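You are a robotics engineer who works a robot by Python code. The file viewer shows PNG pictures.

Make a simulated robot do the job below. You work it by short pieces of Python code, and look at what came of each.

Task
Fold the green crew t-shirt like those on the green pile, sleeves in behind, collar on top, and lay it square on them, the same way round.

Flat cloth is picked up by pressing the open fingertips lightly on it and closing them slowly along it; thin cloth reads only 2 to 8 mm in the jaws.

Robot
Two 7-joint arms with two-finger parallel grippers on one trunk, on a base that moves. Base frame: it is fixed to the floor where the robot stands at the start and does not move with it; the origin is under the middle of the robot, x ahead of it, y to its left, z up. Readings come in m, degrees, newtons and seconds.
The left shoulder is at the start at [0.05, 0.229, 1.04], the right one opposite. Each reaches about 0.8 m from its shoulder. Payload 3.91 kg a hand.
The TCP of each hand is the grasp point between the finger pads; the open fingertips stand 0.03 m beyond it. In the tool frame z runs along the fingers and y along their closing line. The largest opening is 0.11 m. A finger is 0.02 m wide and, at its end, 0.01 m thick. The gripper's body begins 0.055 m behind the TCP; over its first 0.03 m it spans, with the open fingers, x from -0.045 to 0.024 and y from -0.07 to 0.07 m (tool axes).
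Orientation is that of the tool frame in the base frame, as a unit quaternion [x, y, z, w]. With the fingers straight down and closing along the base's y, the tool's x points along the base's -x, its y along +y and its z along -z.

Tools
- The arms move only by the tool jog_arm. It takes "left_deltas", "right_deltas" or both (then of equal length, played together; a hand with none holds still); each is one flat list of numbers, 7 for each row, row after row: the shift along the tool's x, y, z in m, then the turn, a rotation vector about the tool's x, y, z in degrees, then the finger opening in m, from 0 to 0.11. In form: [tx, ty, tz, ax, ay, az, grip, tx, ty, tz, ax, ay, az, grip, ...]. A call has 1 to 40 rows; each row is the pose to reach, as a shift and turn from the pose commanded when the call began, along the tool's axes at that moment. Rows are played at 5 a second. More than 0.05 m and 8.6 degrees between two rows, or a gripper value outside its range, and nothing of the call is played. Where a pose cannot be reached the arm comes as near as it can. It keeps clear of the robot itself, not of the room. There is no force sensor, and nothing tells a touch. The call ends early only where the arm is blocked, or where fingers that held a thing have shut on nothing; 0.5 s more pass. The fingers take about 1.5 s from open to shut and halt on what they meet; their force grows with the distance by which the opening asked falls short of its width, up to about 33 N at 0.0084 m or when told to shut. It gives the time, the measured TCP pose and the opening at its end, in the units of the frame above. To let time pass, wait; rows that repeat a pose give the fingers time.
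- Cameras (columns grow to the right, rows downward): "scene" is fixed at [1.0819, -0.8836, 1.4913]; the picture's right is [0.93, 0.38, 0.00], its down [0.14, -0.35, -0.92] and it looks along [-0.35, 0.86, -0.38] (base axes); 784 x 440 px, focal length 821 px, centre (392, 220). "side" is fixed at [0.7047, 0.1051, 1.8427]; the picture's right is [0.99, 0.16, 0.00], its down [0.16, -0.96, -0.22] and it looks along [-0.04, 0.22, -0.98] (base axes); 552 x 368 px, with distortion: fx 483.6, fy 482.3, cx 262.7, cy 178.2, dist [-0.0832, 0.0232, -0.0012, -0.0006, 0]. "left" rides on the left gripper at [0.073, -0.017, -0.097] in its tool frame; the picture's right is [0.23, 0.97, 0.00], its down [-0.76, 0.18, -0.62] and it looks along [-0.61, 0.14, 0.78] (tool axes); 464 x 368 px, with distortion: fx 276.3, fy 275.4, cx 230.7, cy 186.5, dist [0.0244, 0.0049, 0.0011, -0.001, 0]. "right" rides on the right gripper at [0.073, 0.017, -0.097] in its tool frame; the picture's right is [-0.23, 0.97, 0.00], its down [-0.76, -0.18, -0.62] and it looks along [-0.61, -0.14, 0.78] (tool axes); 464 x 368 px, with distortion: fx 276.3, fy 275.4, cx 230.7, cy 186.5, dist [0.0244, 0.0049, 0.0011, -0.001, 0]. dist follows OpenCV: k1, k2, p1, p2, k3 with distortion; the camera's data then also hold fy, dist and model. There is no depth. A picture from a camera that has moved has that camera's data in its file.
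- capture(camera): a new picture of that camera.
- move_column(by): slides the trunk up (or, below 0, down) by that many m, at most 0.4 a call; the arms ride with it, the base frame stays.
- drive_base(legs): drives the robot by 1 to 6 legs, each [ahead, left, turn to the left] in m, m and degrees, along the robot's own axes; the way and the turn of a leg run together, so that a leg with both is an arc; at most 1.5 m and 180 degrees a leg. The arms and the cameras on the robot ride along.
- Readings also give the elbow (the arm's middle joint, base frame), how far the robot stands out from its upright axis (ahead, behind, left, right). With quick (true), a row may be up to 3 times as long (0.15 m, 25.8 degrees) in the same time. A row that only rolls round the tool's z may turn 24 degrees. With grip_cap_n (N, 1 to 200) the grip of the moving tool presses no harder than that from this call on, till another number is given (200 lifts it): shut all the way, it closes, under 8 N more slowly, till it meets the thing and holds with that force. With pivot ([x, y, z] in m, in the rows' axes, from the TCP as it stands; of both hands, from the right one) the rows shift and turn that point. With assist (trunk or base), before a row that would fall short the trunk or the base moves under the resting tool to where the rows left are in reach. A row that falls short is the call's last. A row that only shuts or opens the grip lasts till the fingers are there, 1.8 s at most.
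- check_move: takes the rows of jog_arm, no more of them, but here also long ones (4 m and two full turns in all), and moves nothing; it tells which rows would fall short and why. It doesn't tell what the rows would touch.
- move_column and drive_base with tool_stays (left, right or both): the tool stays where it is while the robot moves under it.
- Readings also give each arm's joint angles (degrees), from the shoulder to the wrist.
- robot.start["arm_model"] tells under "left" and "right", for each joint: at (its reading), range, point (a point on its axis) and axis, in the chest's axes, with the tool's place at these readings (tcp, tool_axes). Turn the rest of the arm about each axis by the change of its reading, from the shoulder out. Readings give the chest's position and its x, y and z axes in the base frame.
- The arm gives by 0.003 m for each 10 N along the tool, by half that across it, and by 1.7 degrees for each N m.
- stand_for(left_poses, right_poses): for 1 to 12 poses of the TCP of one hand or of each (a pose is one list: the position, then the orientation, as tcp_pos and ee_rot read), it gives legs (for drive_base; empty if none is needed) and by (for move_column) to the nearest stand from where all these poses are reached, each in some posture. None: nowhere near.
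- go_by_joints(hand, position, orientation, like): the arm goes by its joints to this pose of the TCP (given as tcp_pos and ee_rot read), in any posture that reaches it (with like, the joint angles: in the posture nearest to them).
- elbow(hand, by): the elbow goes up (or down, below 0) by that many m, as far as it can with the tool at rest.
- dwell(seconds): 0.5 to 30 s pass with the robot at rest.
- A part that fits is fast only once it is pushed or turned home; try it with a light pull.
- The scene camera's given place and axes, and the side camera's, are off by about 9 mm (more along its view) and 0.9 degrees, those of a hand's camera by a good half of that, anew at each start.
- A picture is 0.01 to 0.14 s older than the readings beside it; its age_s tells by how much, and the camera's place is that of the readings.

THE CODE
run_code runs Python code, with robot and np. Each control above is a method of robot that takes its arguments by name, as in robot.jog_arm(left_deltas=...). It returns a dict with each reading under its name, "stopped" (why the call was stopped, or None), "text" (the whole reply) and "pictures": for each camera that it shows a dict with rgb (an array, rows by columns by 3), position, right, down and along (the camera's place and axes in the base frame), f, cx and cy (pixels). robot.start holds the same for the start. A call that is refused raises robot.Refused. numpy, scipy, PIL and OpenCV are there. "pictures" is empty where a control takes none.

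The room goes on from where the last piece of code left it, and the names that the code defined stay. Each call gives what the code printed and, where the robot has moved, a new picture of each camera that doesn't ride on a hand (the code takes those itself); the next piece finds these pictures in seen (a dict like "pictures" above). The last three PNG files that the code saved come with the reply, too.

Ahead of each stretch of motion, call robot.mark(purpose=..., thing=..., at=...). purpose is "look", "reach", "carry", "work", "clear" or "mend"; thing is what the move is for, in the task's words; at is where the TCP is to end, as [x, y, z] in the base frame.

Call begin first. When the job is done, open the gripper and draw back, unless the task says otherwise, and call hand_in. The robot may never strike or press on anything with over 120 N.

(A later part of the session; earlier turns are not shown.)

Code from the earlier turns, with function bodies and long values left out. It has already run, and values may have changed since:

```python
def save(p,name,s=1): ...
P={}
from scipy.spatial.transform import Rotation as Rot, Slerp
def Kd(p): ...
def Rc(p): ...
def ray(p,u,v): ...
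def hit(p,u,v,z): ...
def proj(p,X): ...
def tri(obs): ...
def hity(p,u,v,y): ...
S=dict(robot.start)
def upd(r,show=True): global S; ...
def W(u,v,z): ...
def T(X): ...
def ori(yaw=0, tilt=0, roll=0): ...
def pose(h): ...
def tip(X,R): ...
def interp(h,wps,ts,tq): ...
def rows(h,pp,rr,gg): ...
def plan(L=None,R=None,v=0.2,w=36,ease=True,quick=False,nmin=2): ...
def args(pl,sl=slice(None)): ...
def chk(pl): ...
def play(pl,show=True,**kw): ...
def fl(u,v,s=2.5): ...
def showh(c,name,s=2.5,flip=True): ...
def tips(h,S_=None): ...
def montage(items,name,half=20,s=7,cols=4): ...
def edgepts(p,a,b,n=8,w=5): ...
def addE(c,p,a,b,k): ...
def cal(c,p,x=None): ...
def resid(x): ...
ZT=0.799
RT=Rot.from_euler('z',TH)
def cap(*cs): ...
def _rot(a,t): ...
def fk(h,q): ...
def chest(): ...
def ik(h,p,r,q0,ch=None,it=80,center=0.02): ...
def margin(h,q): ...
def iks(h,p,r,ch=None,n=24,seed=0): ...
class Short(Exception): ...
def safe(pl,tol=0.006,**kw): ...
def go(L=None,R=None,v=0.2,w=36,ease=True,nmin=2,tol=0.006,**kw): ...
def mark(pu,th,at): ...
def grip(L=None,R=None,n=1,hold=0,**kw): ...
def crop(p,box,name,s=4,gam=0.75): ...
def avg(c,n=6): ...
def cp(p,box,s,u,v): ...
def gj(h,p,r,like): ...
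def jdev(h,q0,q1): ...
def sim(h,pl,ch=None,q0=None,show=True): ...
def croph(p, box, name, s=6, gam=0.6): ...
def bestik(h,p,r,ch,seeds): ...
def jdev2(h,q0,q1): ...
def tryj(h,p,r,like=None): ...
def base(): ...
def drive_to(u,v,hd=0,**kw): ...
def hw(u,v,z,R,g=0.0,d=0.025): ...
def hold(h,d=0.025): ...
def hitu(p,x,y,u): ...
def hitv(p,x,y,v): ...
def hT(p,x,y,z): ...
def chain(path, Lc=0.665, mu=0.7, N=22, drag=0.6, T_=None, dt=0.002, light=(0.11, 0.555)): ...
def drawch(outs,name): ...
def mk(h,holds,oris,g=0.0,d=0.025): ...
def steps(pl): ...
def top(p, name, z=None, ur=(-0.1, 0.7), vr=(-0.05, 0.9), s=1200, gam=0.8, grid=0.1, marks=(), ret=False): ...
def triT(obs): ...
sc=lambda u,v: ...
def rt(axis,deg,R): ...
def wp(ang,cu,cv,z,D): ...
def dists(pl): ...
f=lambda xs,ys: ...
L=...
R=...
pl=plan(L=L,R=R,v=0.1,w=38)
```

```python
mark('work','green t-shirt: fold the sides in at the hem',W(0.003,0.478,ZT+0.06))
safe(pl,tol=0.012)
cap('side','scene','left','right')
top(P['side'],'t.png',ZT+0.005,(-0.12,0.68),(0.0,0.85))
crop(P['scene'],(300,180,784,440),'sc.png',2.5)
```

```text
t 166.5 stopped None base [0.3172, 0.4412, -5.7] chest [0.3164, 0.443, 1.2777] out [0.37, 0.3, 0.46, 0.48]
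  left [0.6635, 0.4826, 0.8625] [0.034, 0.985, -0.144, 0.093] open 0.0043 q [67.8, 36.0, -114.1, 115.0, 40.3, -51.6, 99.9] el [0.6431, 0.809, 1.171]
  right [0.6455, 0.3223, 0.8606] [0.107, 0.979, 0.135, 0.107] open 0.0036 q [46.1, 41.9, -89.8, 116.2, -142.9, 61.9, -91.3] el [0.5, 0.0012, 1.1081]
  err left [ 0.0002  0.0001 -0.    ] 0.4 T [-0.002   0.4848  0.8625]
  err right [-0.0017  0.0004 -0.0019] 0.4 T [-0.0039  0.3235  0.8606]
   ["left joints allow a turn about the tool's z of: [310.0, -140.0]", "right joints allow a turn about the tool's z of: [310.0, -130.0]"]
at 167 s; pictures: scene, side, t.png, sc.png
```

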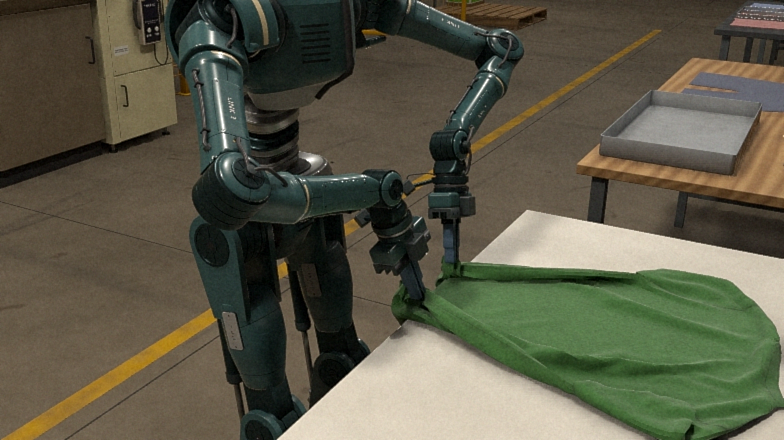

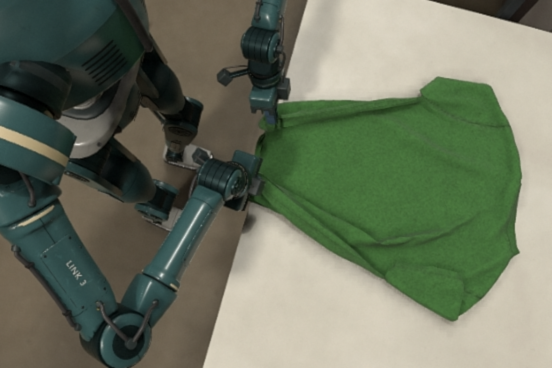

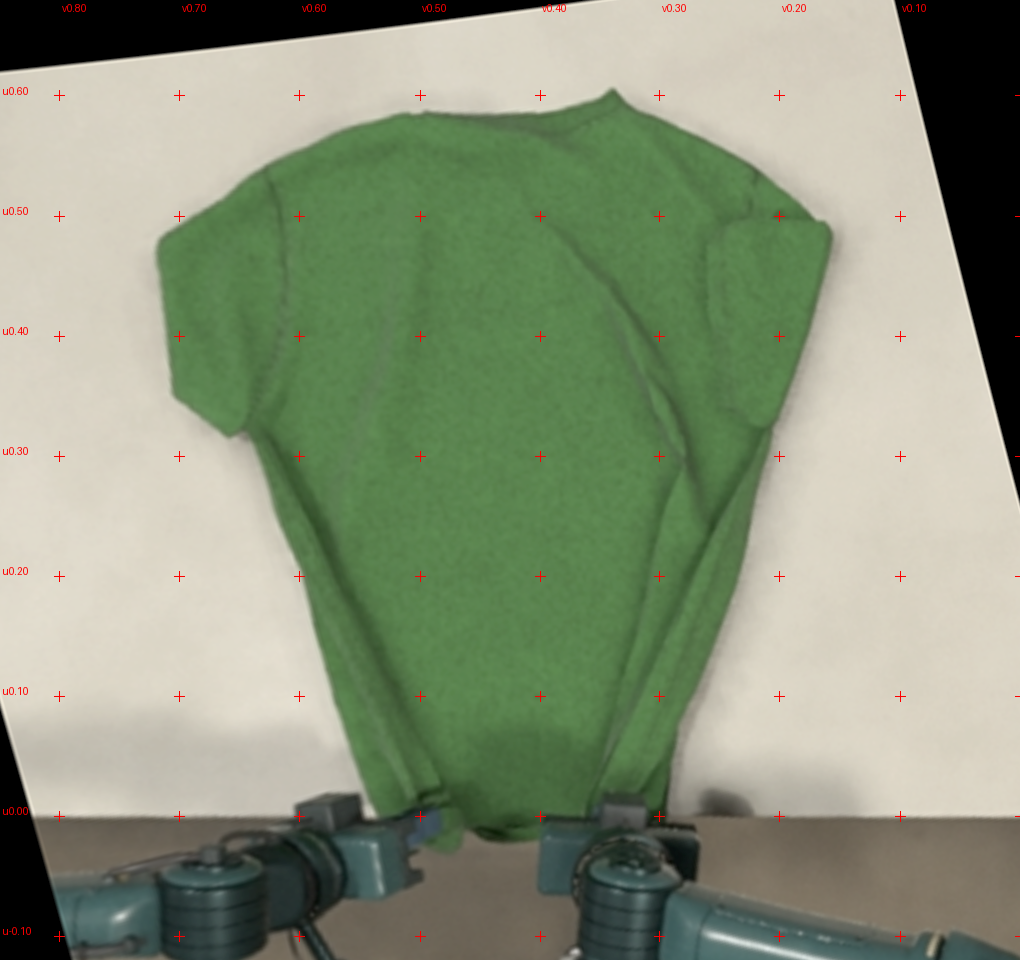

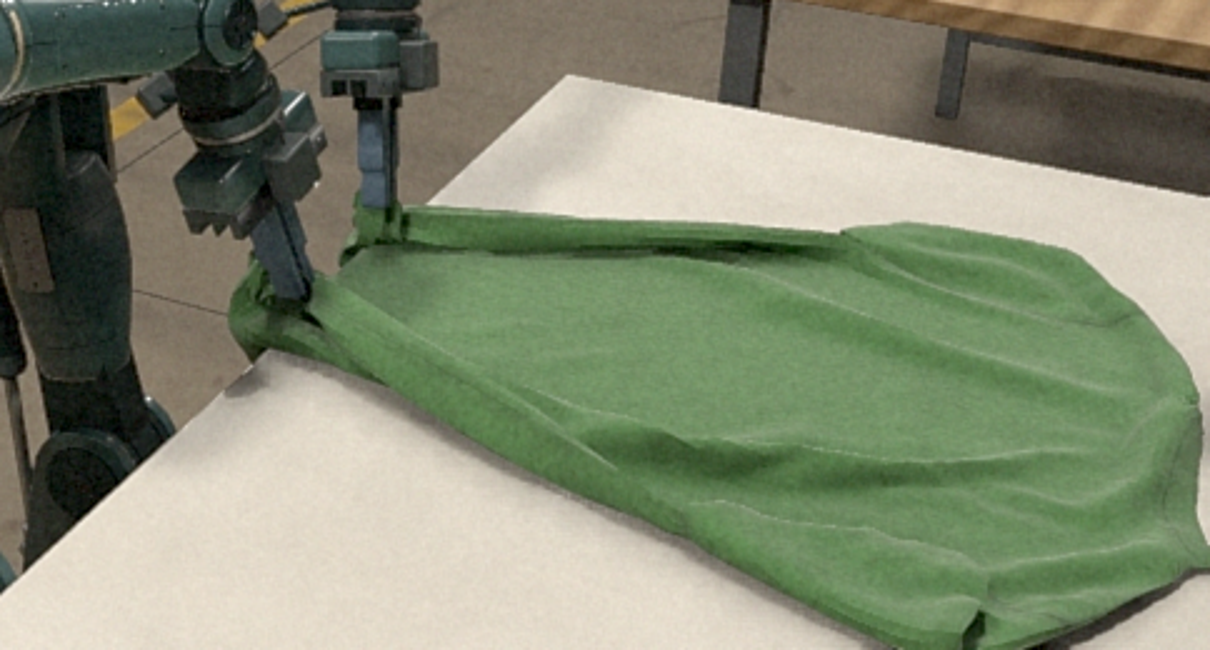

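```python
showh('left','l.png',2.5);showh('right','r.png',2.5)
a=avg('scene',4); crop(a,(370,220,530,350),'sc.png',7)
```

```text
at 167 s; pictures: l.png, r.png, sc.png
```

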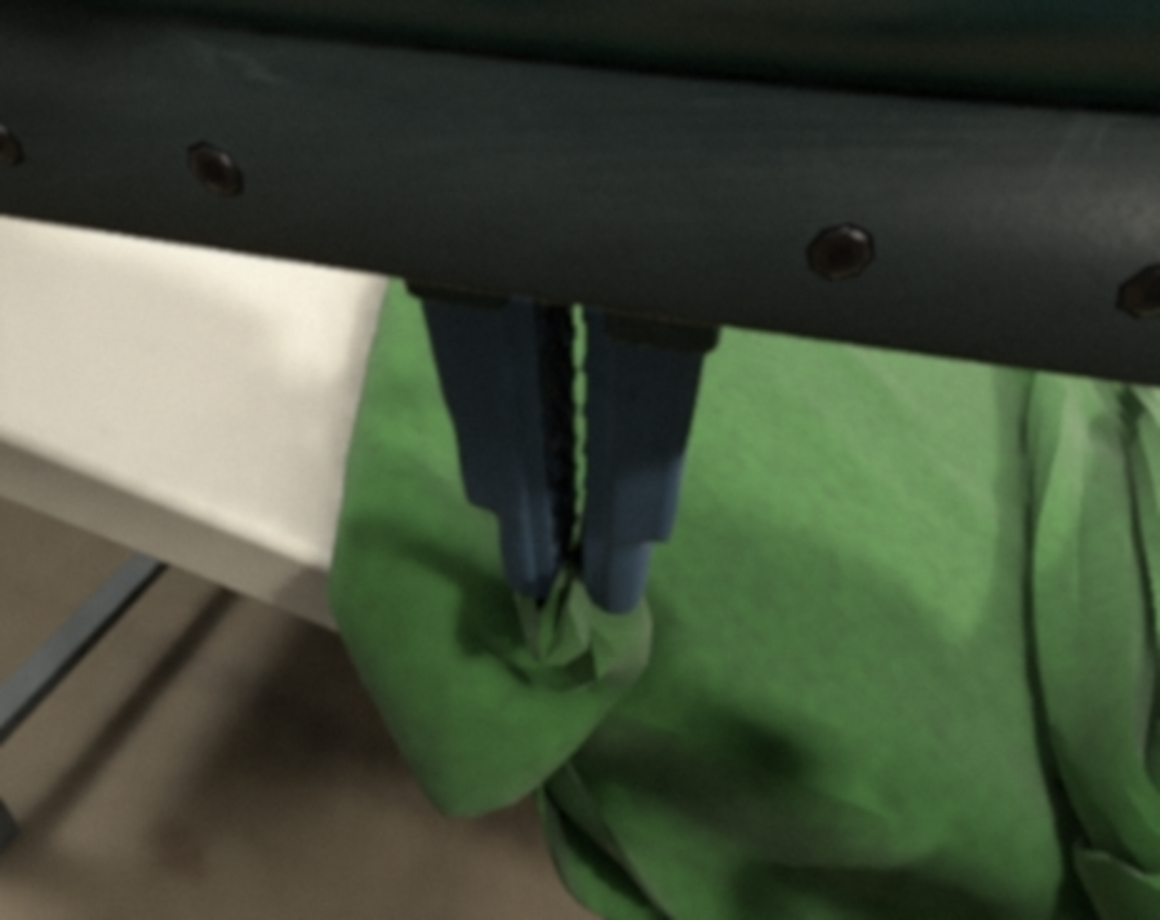

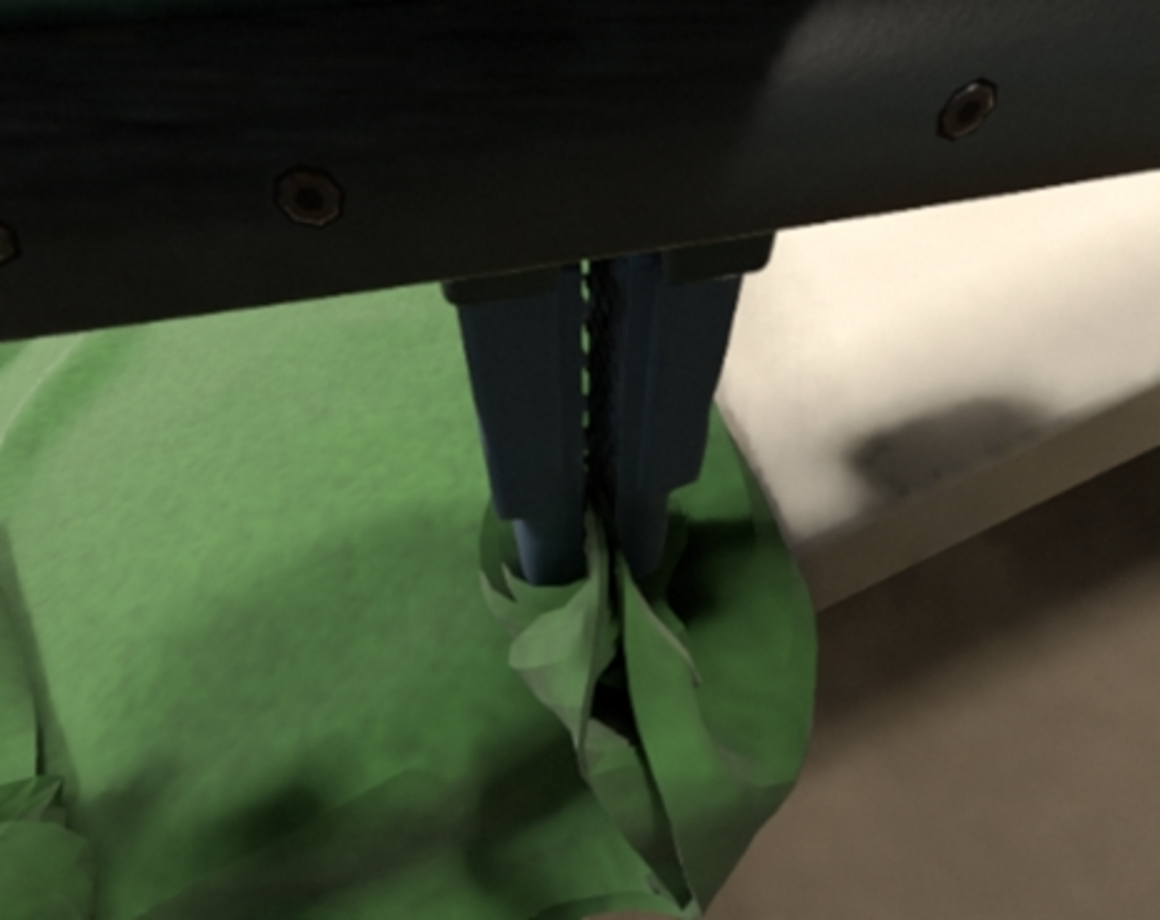

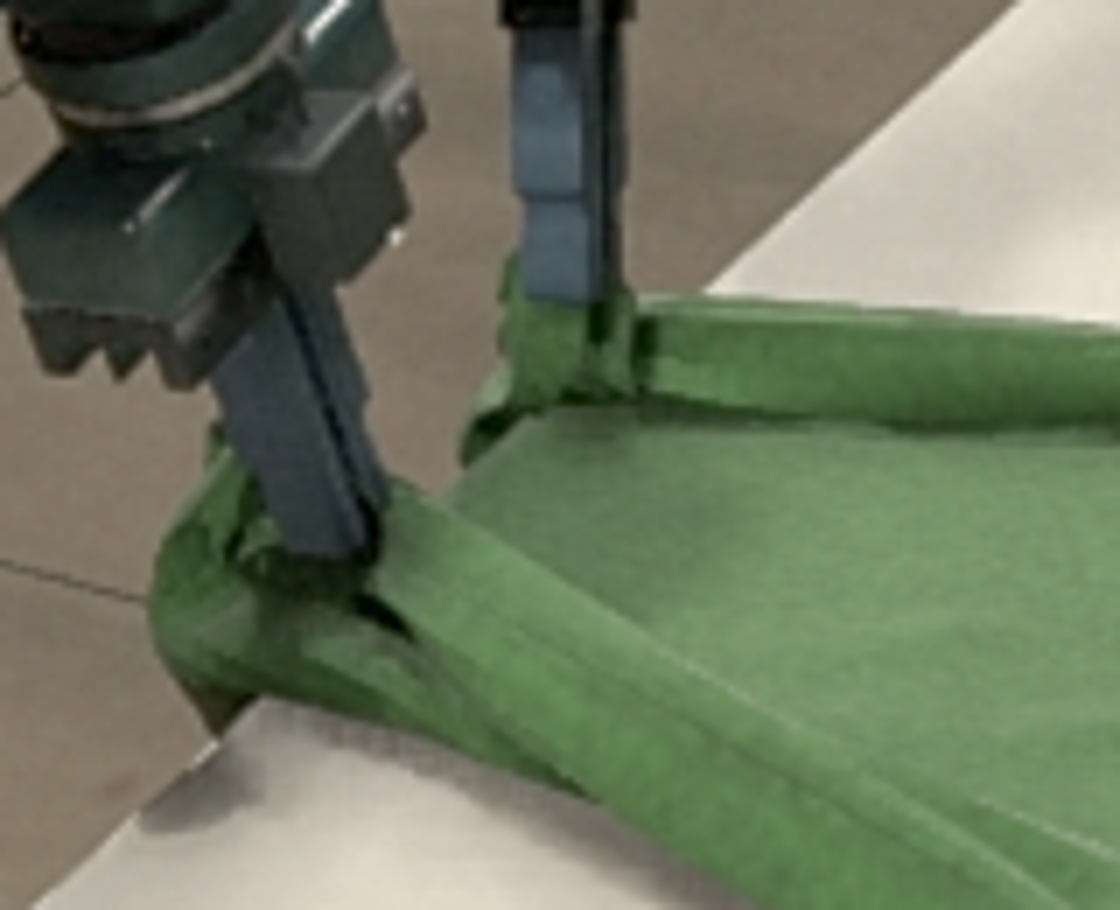

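```python
mark('clear','green t-shirt hem corners',W(0.02,0.56,ZT+0.17))
grip(L=0.03,R=0.03)
rl=pose('left')[1]; rr=pose('right')[1]
go(L=[hw(0.0,0.487,ZT+0.085,rl,0.04),hw(0.02,0.56,ZT+0.15,ori(-15,25,0),0.05)],R=[hw(0.0,0.321,ZT+0.085,rr,0.04),hw(0.02,0.25,ZT+0.15,ori(15,25,0),0.05)],v=0.16,tol=0.012)
cap('side','scene','left','right')
top(P['side'],'t.png',ZT+0.005,(-0.12,0.68),(0.0,0.85))
showh('left','l.png',2.5);showh('right','r.png',2.5)
```

```text
grip 0.0302 0.0295 None 167.3
t 169.6 stopped None base [0.3172, 0.4412, -5.7] chest [0.3166, 0.4428, 1.2775] out [0.38, 0.3, 0.52, 0.54]
  left [0.683, 0.5586, 0.9724] [0.176, 0.96, -0.038, 0.214] open 0.0504 q [85.1, 49.5, -117.7, 135.6, 37.7, -67.2, 85.7] el [0.623, 0.8681, 1.2498]
  right [0.652, 0.245, 0.972] [-0.079, 0.973, 0.018, 0.216] open 0.0508 q [60.1, 56.3, -90.8, 136.0, -143.7, 75.1, -109.3] el [0.4821, -0.0523, 1.183]
  err left [-0.     -0.0003  0.0007] 0.2 T [0.0098 0.5624 0.9724]
  err right [ 0.0005 -0.0001  0.0003] 0.1 T [0.0103 0.2473 0.972 ]
   ["left joints allow a turn about the tool's z of: [280.0, -170.0]", "right joints allow a turn about the tool's z of: [330.0, -100.0]"]
at 170 s; pictures: scene, side, t.png, l.png, r.png
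```

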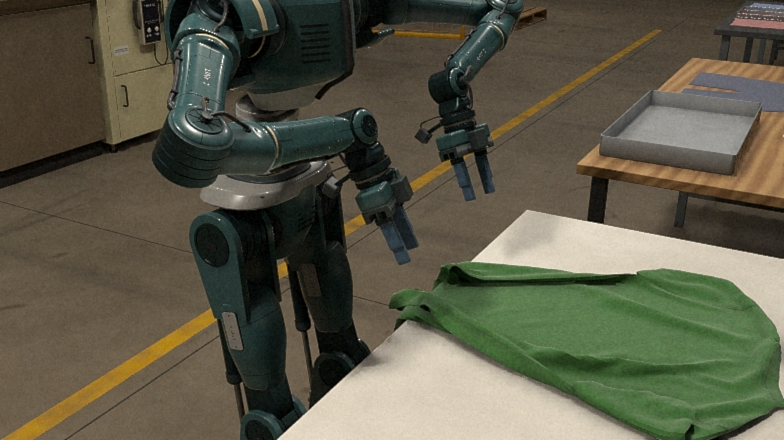

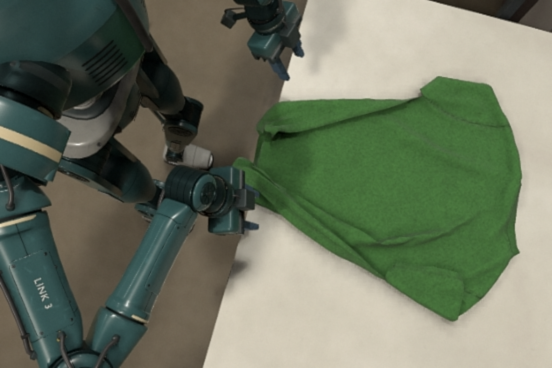

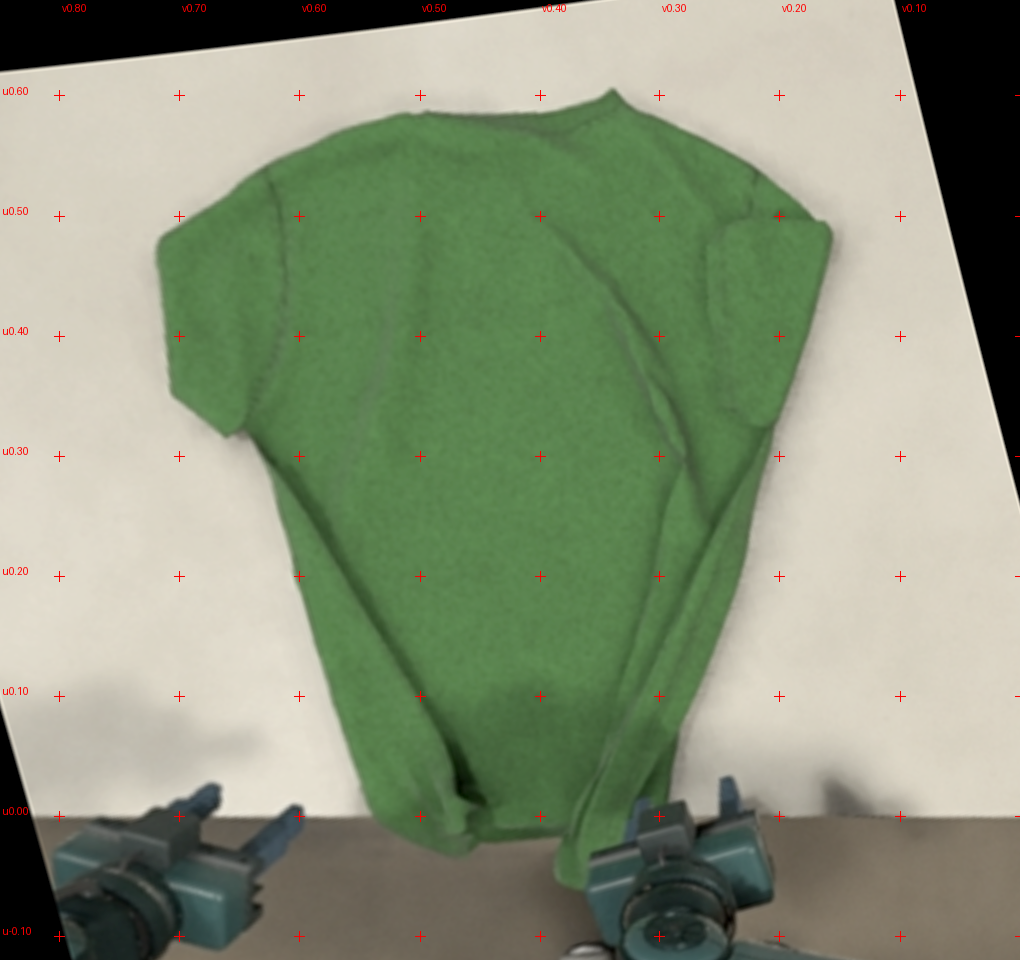

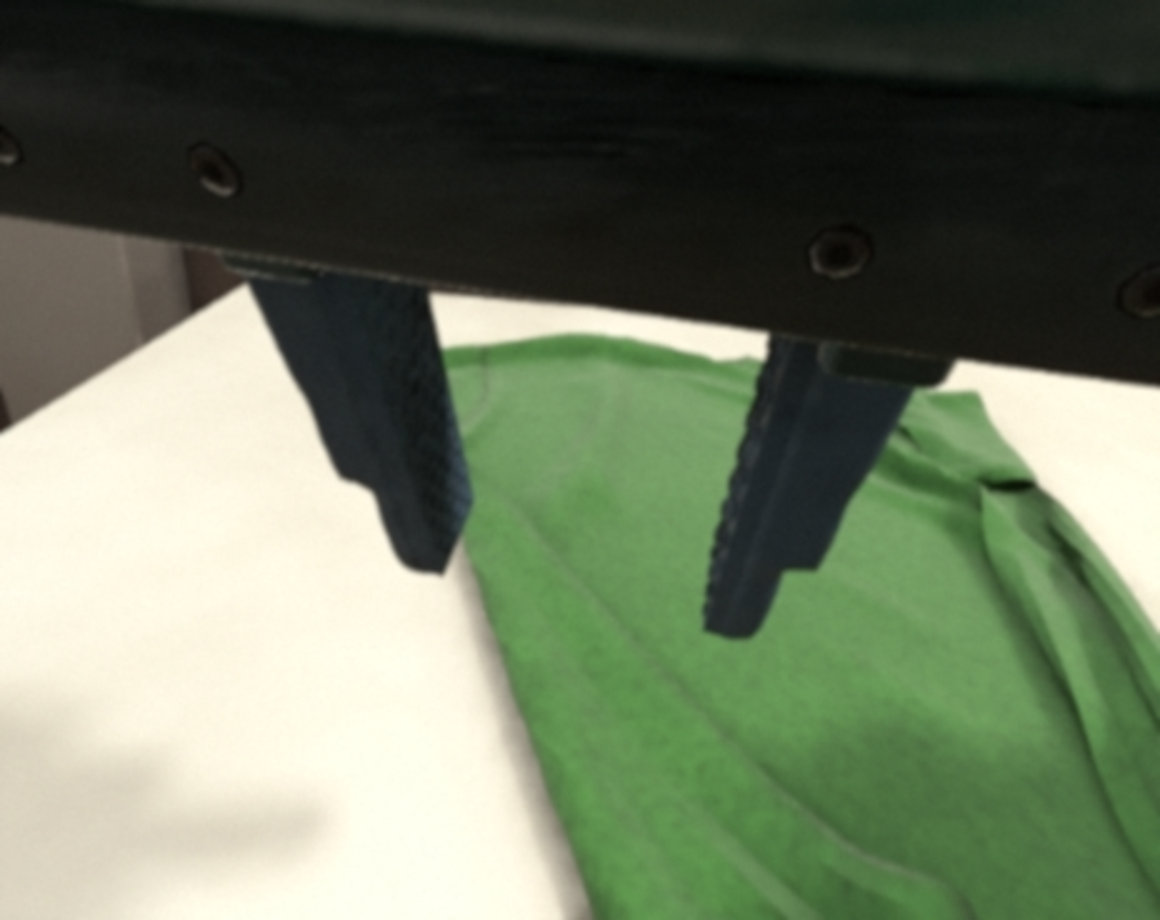

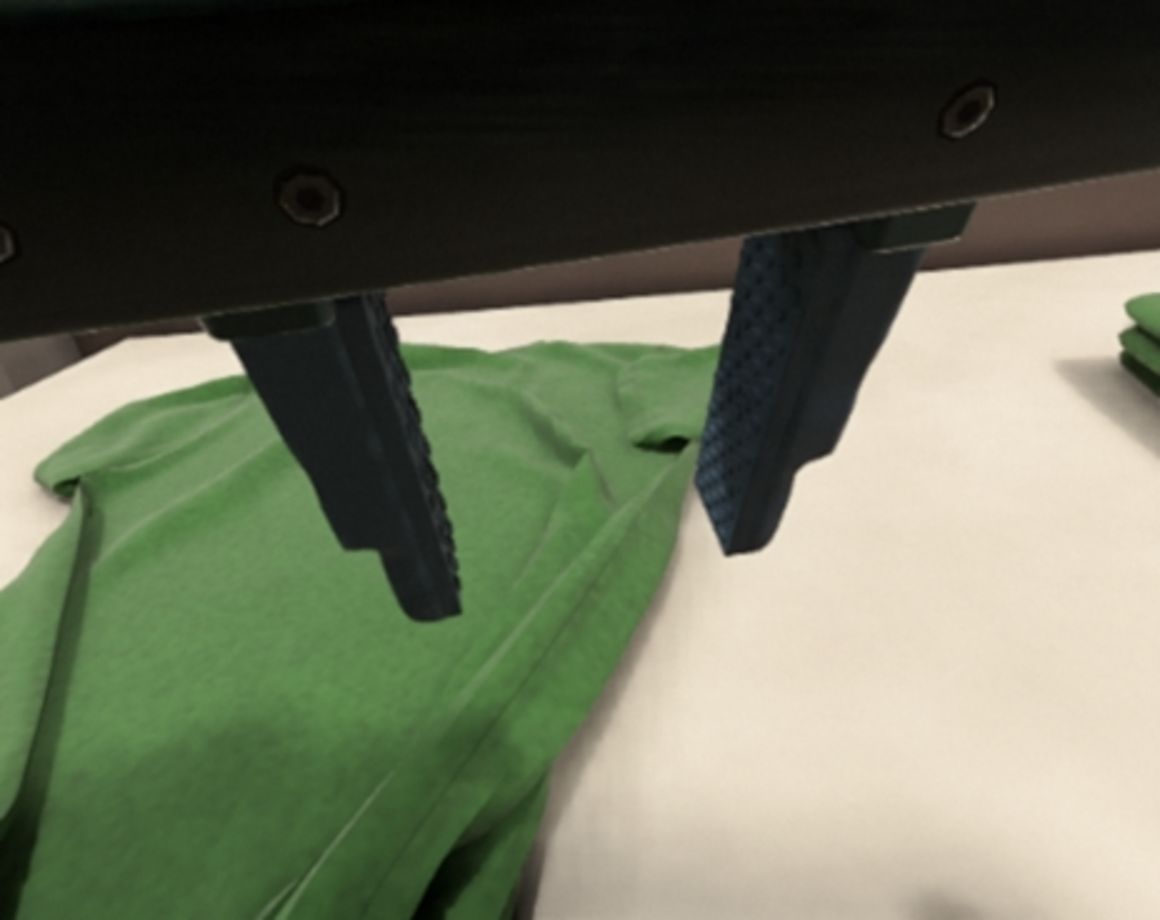

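```python
P10={k:avg(k,5) for k in('scene','side','left','right')}
crop(P10['scene'],(380,240,600,400),'a.png',5.5)
crop(P10['scene'],(560,250,784,440),'b.png',5.5)
top(P10['side'],'t.png',ZT+0.008,(0.25,0.66),(0.1,0.78),s=1900,gam=1.0,grid=0.05)
```

```text
at 170 s; pictures: a.png, b.png, t.png
```

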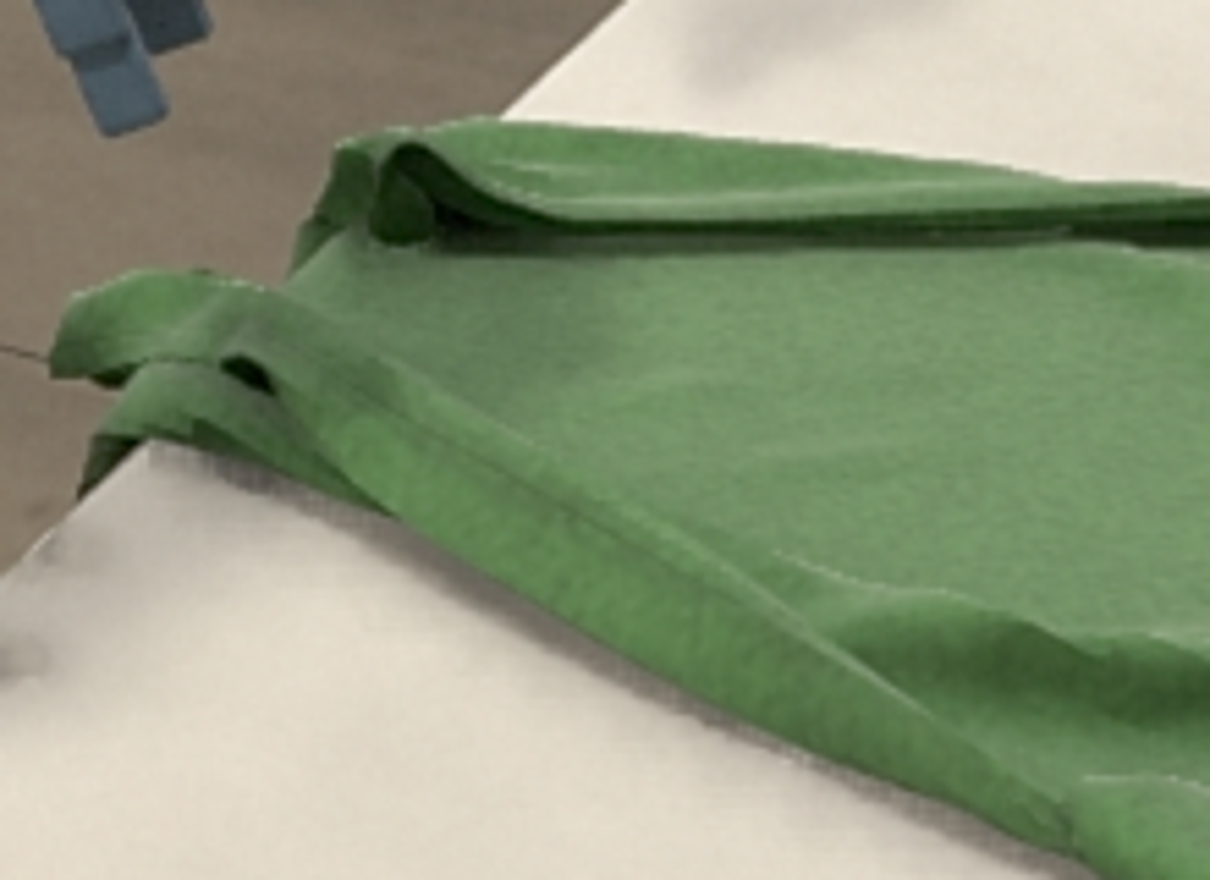

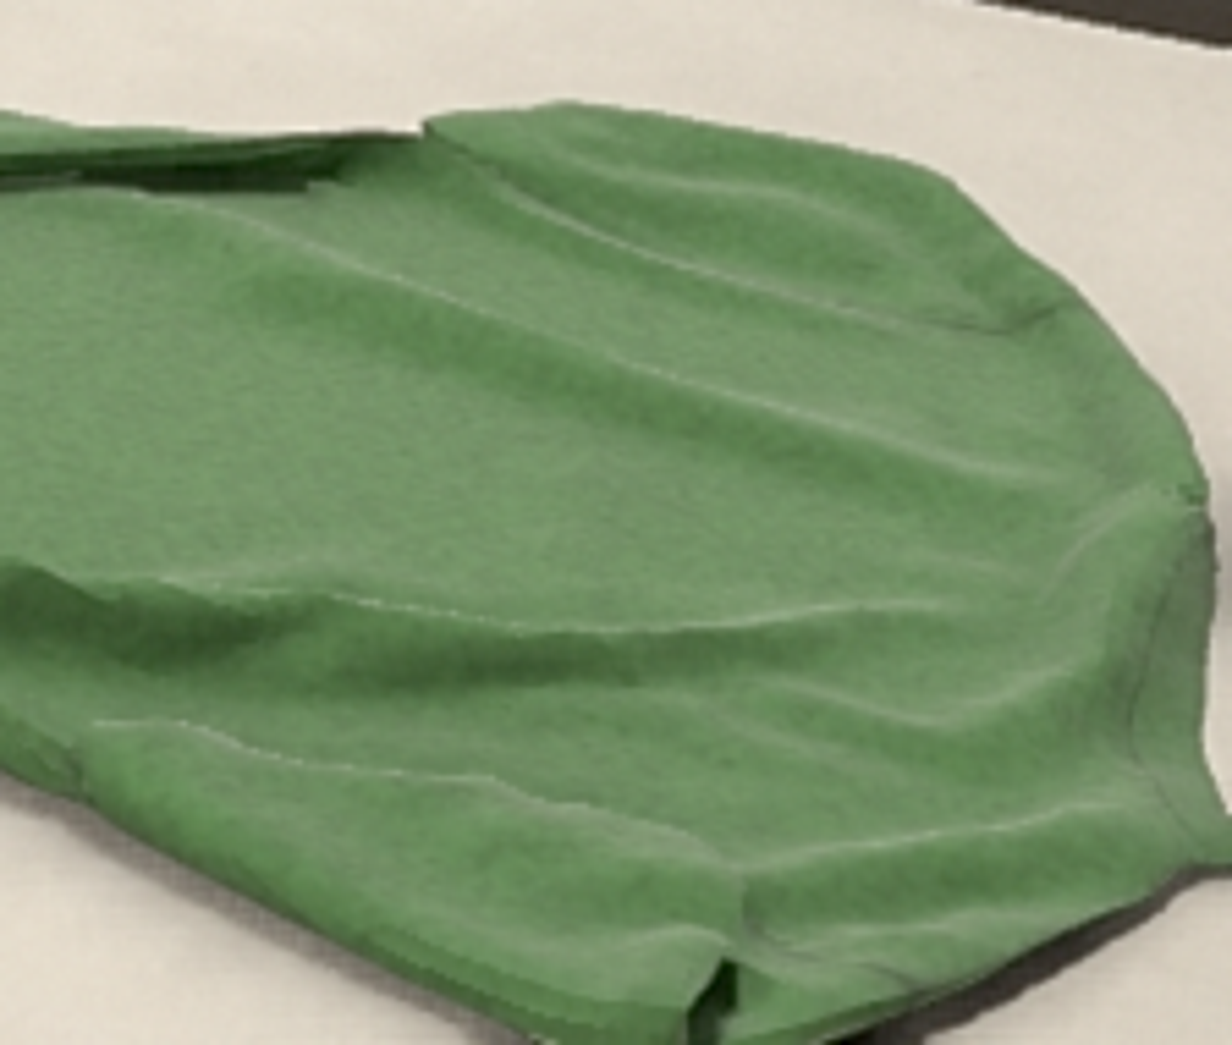

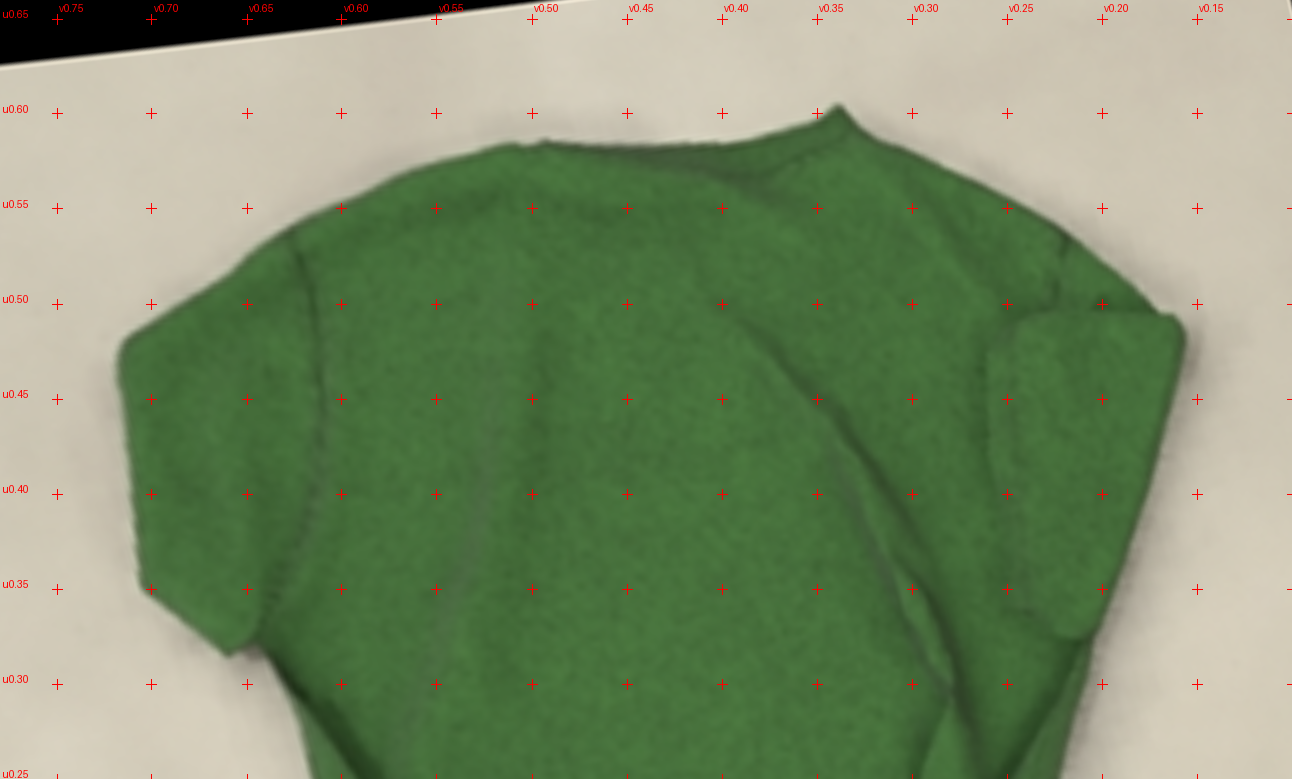

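```python
def CH(u,v,z,hd=0): return (W(u,v,z),RT*Rot.from_euler('z',hd,degrees=True))
ql=S['left_joint angles']; qr=S['right_joint angles']
for cz in(0.95,1.02,1.1,1.18):
  for tilt in(15,25,35):
    ch=CH(-0.21,0.42,cz); out=[]
    for h,q0,pts in(('left',ql,[(0.43,0.70,0.0,0),(0.43,0.55,0.13,-10),(0.43,0.41,0.03,-15)]),('right',qr,[(0.44,0.185,0.0,0),(0.45,0.29,0.11,10),(0.45,0.41,0.03,15)])):
        q=q0
        for u,v,z,lean in pts:
            R=rt([1,0,0],lean,ori(0,tilt,0)); p,_,_=hw(u,v,ZT+z+0.003,R,d=0.03)
            q,e,a,el=ik(h,p,R,q,ch,it=90); out.append('%s m%.0f e%.0f q4=%.0f elz%.2f'%(h[0],margin(h,q),e*1000,q[3],el[2]))
    print(cz,tilt,' | '.join(out))
print((RT.inv()*rt([1,0,0],-15,ori(0,20,0))).apply([0,0,1]))
```

```text
0.95 15 l m31 e0 q4=64 elz0.97 | l m24 e0 q4=50 elz1.04 | l m28 e0 q4=50 elz0.98 | r m23 e0 q4=61 elz0.99 | r m23 e0 q4=43 elz1.04 | r m27 e0 q4=42 elz0.99
0.95 25 l m38 e0 q4=77 elz0.96 | l m32 e0 q4=67 elz1.03 | l m34 e0 q4=65 elz0.97 | r m31 e0 q4=75 elz0.99 | r m33 e0 q4=62 elz1.04 | r m35 e0 q4=60 elz1.00
0.95 35 l m44 e0 q4=88 elz0.94 | l m37 e0 q4=79 elz1.02 | l m37 e0 q4=76 elz0.96 | r m41 e0 q4=86 elz0.98 | r m44 e0 q4=75 elz1.03 | r m39 e0 q4=72 elz1.00
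1.02 15 l m36 e0 q4=65 elz1.00 | l m30 e0 q4=59 elz1.07 | l m29 e0 q4=53 elz1.01 | r m24 e0 q4=62 elz1.03 | r m27 e0 q4=52 elz1.07 | r m29 e0 q4=46 elz1.03
1.02 25 l m43 e0 q4=78 elz0.99 | l m36 e0 q4=73 elz1.06 | l m35 e0 q4=67 elz0.99 | r m34 e0 q4=75 elz1.03 | r m37 e0 q4=68 elz1.07 | r m35 e0 q4=62 elz1.03
1.02 35 l m50 e0 q4=88 elz0.97 | l m41 e0 q4=85 elz1.04 | l m38 e0 q4=77 elz0.98 | r m45 e0 q4=85 elz1.02 | r m48 e0 q4=80 elz1.07 | r m39 e0 q4=73 elz1.03
1.1 15 l m42 e0 q4=62 elz1.04 | l m35 e0 q4=64 elz1.10 | l m29 e0 q4=51 elz1.04 | r m24 e0 q4=59 elz1.07 | r m28 e0 q4=56 elz1.11 | r m28 e0 q4=44 elz1.06
1.1 25 l m50 e0 q4=75 elz1.03 | l m41 e0 q4=77 elz1.09 | l m34 e0 q4=65 elz1.02 | r m36 e0 q4=72 elz1.07 | r m40 e0 q4=71 elz1.11 | r m35 e0 q4=60 elz1.07
1.1 35 l m57 e0 q4=84 elz1.01 | l m44 e0 q4=87 elz1.06 | l m36 e0 q4=74 elz1.00 | r m41 e0 q4=81 elz1.07 | r m50 e0 q4=81 elz1.11 | r m38 e0 q4=70 elz1.07
1.18 15 l m49 e0 q4=55 elz1.08 | l m40 e0 q4=64 elz1.13 | l m25 e0 q4=43 elz1.07 | r m22 e0 q4=51 elz1.11 | r m28 e0 q4=55 elz1.15 | r m24 e0 q4=35 elz1.10
1.18 25 l m58 e0 q4=67 elz1.06 | l m45 e0 q4=76 elz1.11 | l m30 e0 q4=58 elz1.05 | r m36 e0 q4=64 elz1.11 | r m41 e0 q4=69 elz1.15 | r m31 e0 q4=52 elz1.11
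1.18 35 l m65 e0 q4=75 elz1.05 | l m48 e0 q4=86 elz1.09 | l m33 e0 q4=67 elz1.03 | r m35 e0 q4=73 elz1.11 | r m46 e0 q4=79 elz1.15 | r m34 e0 q4=63 elz1.11
[ 0.342  -0.2432 -0.9077]
at 170 s; pictures: none, as the robot has not moved
```

```python
mark('reach','green t-shirt sleeves',W(0.43,0.696,ZT+0.03))
RL=ori(0,20,0); RR=ori(-8,20,0)
du=0.118; dz=-0.235
pl=plan(L=[hw(0.42-du,0.69,ZT+0.075-dz,RL,0.045,0.03)],R=[hw(0.43-du,0.178,ZT+0.075-dz,RR,0.045,0.03)],v=0.24)
safe(pl,tol=0.012)
drive_to(-0.225,0.418,0)
upd(robot.move_column(by=dz))
print(base(),hold('left',0.03),hold('right',0.03))
cap('side','scene','left','right')
top(P['side'],'t.png',ZT+0.005,(-0.12,0.68),(0.0,0.85))
showh('left','l.png',2.5);showh('right','r.png',2.5)
```

```text
t 172.1 stopped None base [0.3172, 0.4412, -5.7] chest [0.3163, 0.4429, 1.2781] out [0.67, 0.3, 0.48, 0.44]
  left [0.9763, 0.6564, 1.1369] [0.051, 0.984, -0.009, 0.172] open 0.0446 q [102.8, 38.4, -105.6, 69.2, 91.9, -69.3, 31.0] el [0.6548, 0.818, 1.3293]
  right [0.9343, 0.1491, 1.1384] [0.119, 0.977, -0.024, 0.175] open 0.0446 q [87.5, 31.5, -77.6, 67.2, -110.3, 84.5, -137.4] el [0.6019, 0.038, 1.27]
  err left [ 0.     -0.001  -0.0003] 0.3 T [0.2919 0.689  1.1369]
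  err right [-0.001   0.0007  0.0012] 0.5 T [0.3007 0.18   1.1384]
   ["left joints allow a turn about the tool's z of: [200.0, -140.0]", "right joints allow a turn about the tool's z of: [330.0, -30.0]"]
t 173.9 stopped None base [0.4357, 0.4362, -5.5] chest [0.4367, 0.4376, 1.2782] out [0.67, 0.3, 0.48, 0.44]
  left [1.0965, 0.6512, 1.1369] [0.051, 0.984, -0.008, 0.172] open 0.0446 q [102.8, 38.5, -105.7, 69.4, 91.8, -69.3, 31.1] el [0.7749, 0.813, 1.3291]
  right [1.0541, 0.1434, 1.1382] [0.119, 0.977, -0.024, 0.175] open 0.0446 q [87.4, 31.6, -77.6, 67.3, -110.4, 84.5, -137.3] el [0.7218, 0.033, 1.2701]
base now (array([-0.2232,  0.4174,  1.2782]), np.float64(0.013705620038349239))
t 177.1 stopped None base [0.436, 0.4362, -5.5] chest [0.4369, 0.4375, 1.0439] out [0.67, 0.3, 0.48, 0.44]
  left [1.097, 0.6509, 0.9028] [0.051, 0.983, -0.009, 0.173] open 0.0446 q [102.5, 38.6, -104.9, 69.4, 91.4, -69.6, 31.2] el [0.7749, 0.813, 1.094]
  right [1.0546, 0.1435, 0.9037] [0.119, 0.977, -0.024, 0.175] open 0.0446 q [87.1, 31.5, -77.2, 67.4, -110.7, 84.7, -137.4] el [0.722, 0.0331, 1.035]
(array([-0.223 ,  0.4173,  1.0439]), np.float64(0.013705563013414808)) [0.4228 0.6955 0.8746] [0.4313 0.1848 0.8756]
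at 177 s; pictures: scene, side, t.png, l.png, r.png
```

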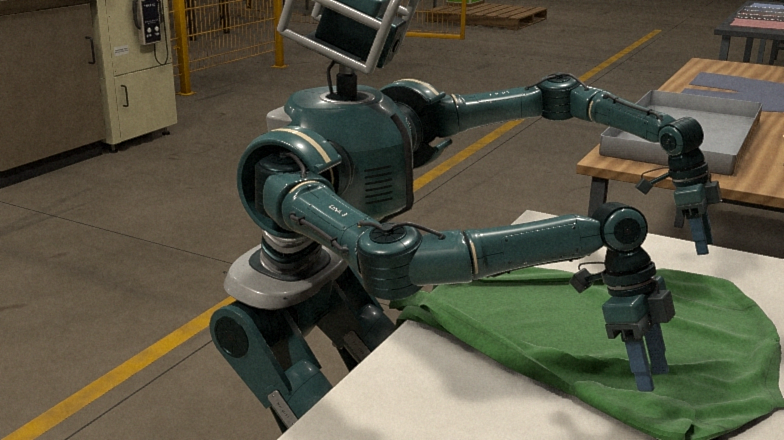

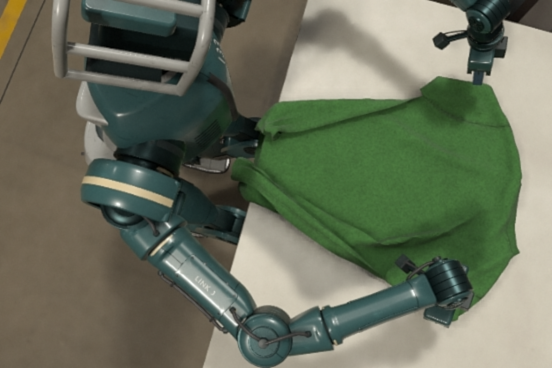

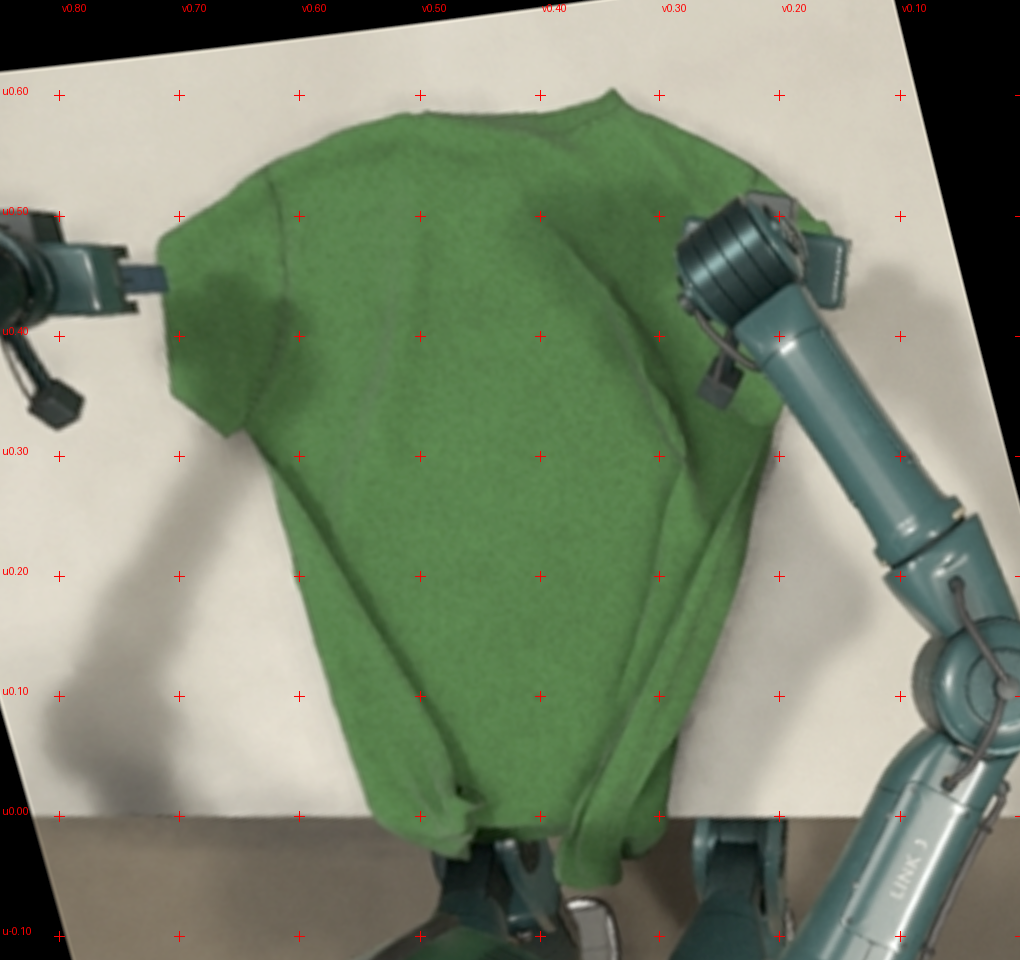

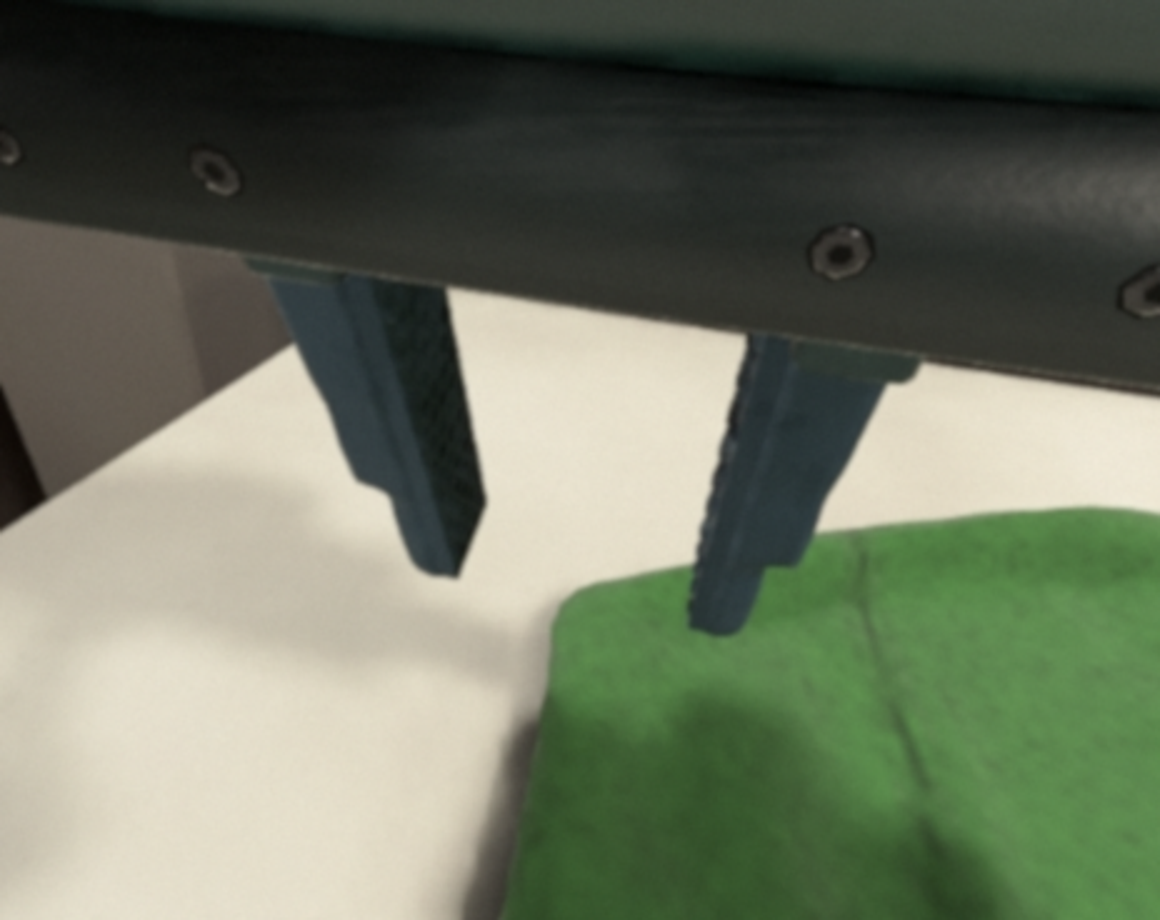

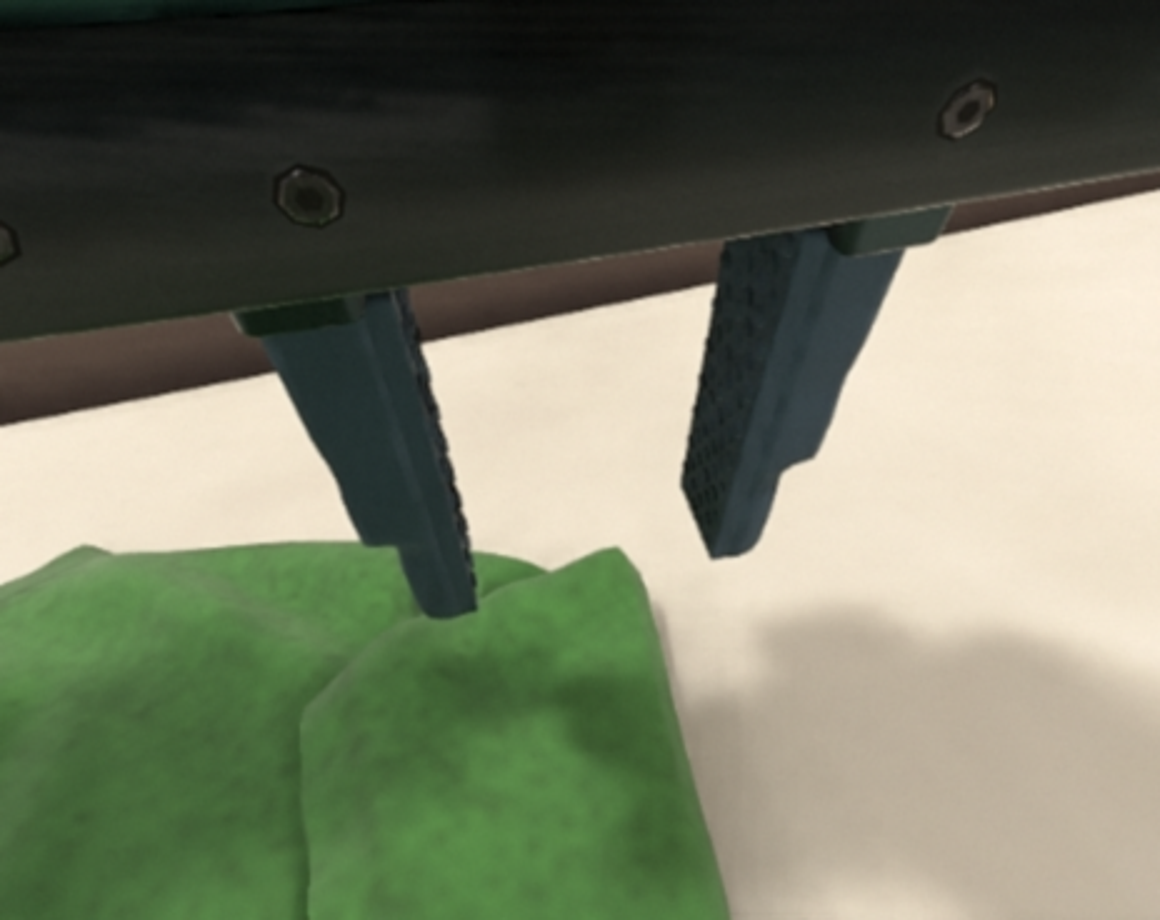

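```python
top(P['left'],'a.png',ZT+0.012,(0.3,0.6),(0.55,0.8),s=3000,gam=1,grid=0.02,marks=[(0.43,0.718),(0.43,0.673)])
top(P['right'],'b.png',ZT+0.012,(0.3,0.62),(0.1,0.36),s=3000,gam=1,grid=0.02,marks=[(0.44,0.162),(0.446,0.207)])
```

```text
at 177 s; pictures: a.png, b.png
```

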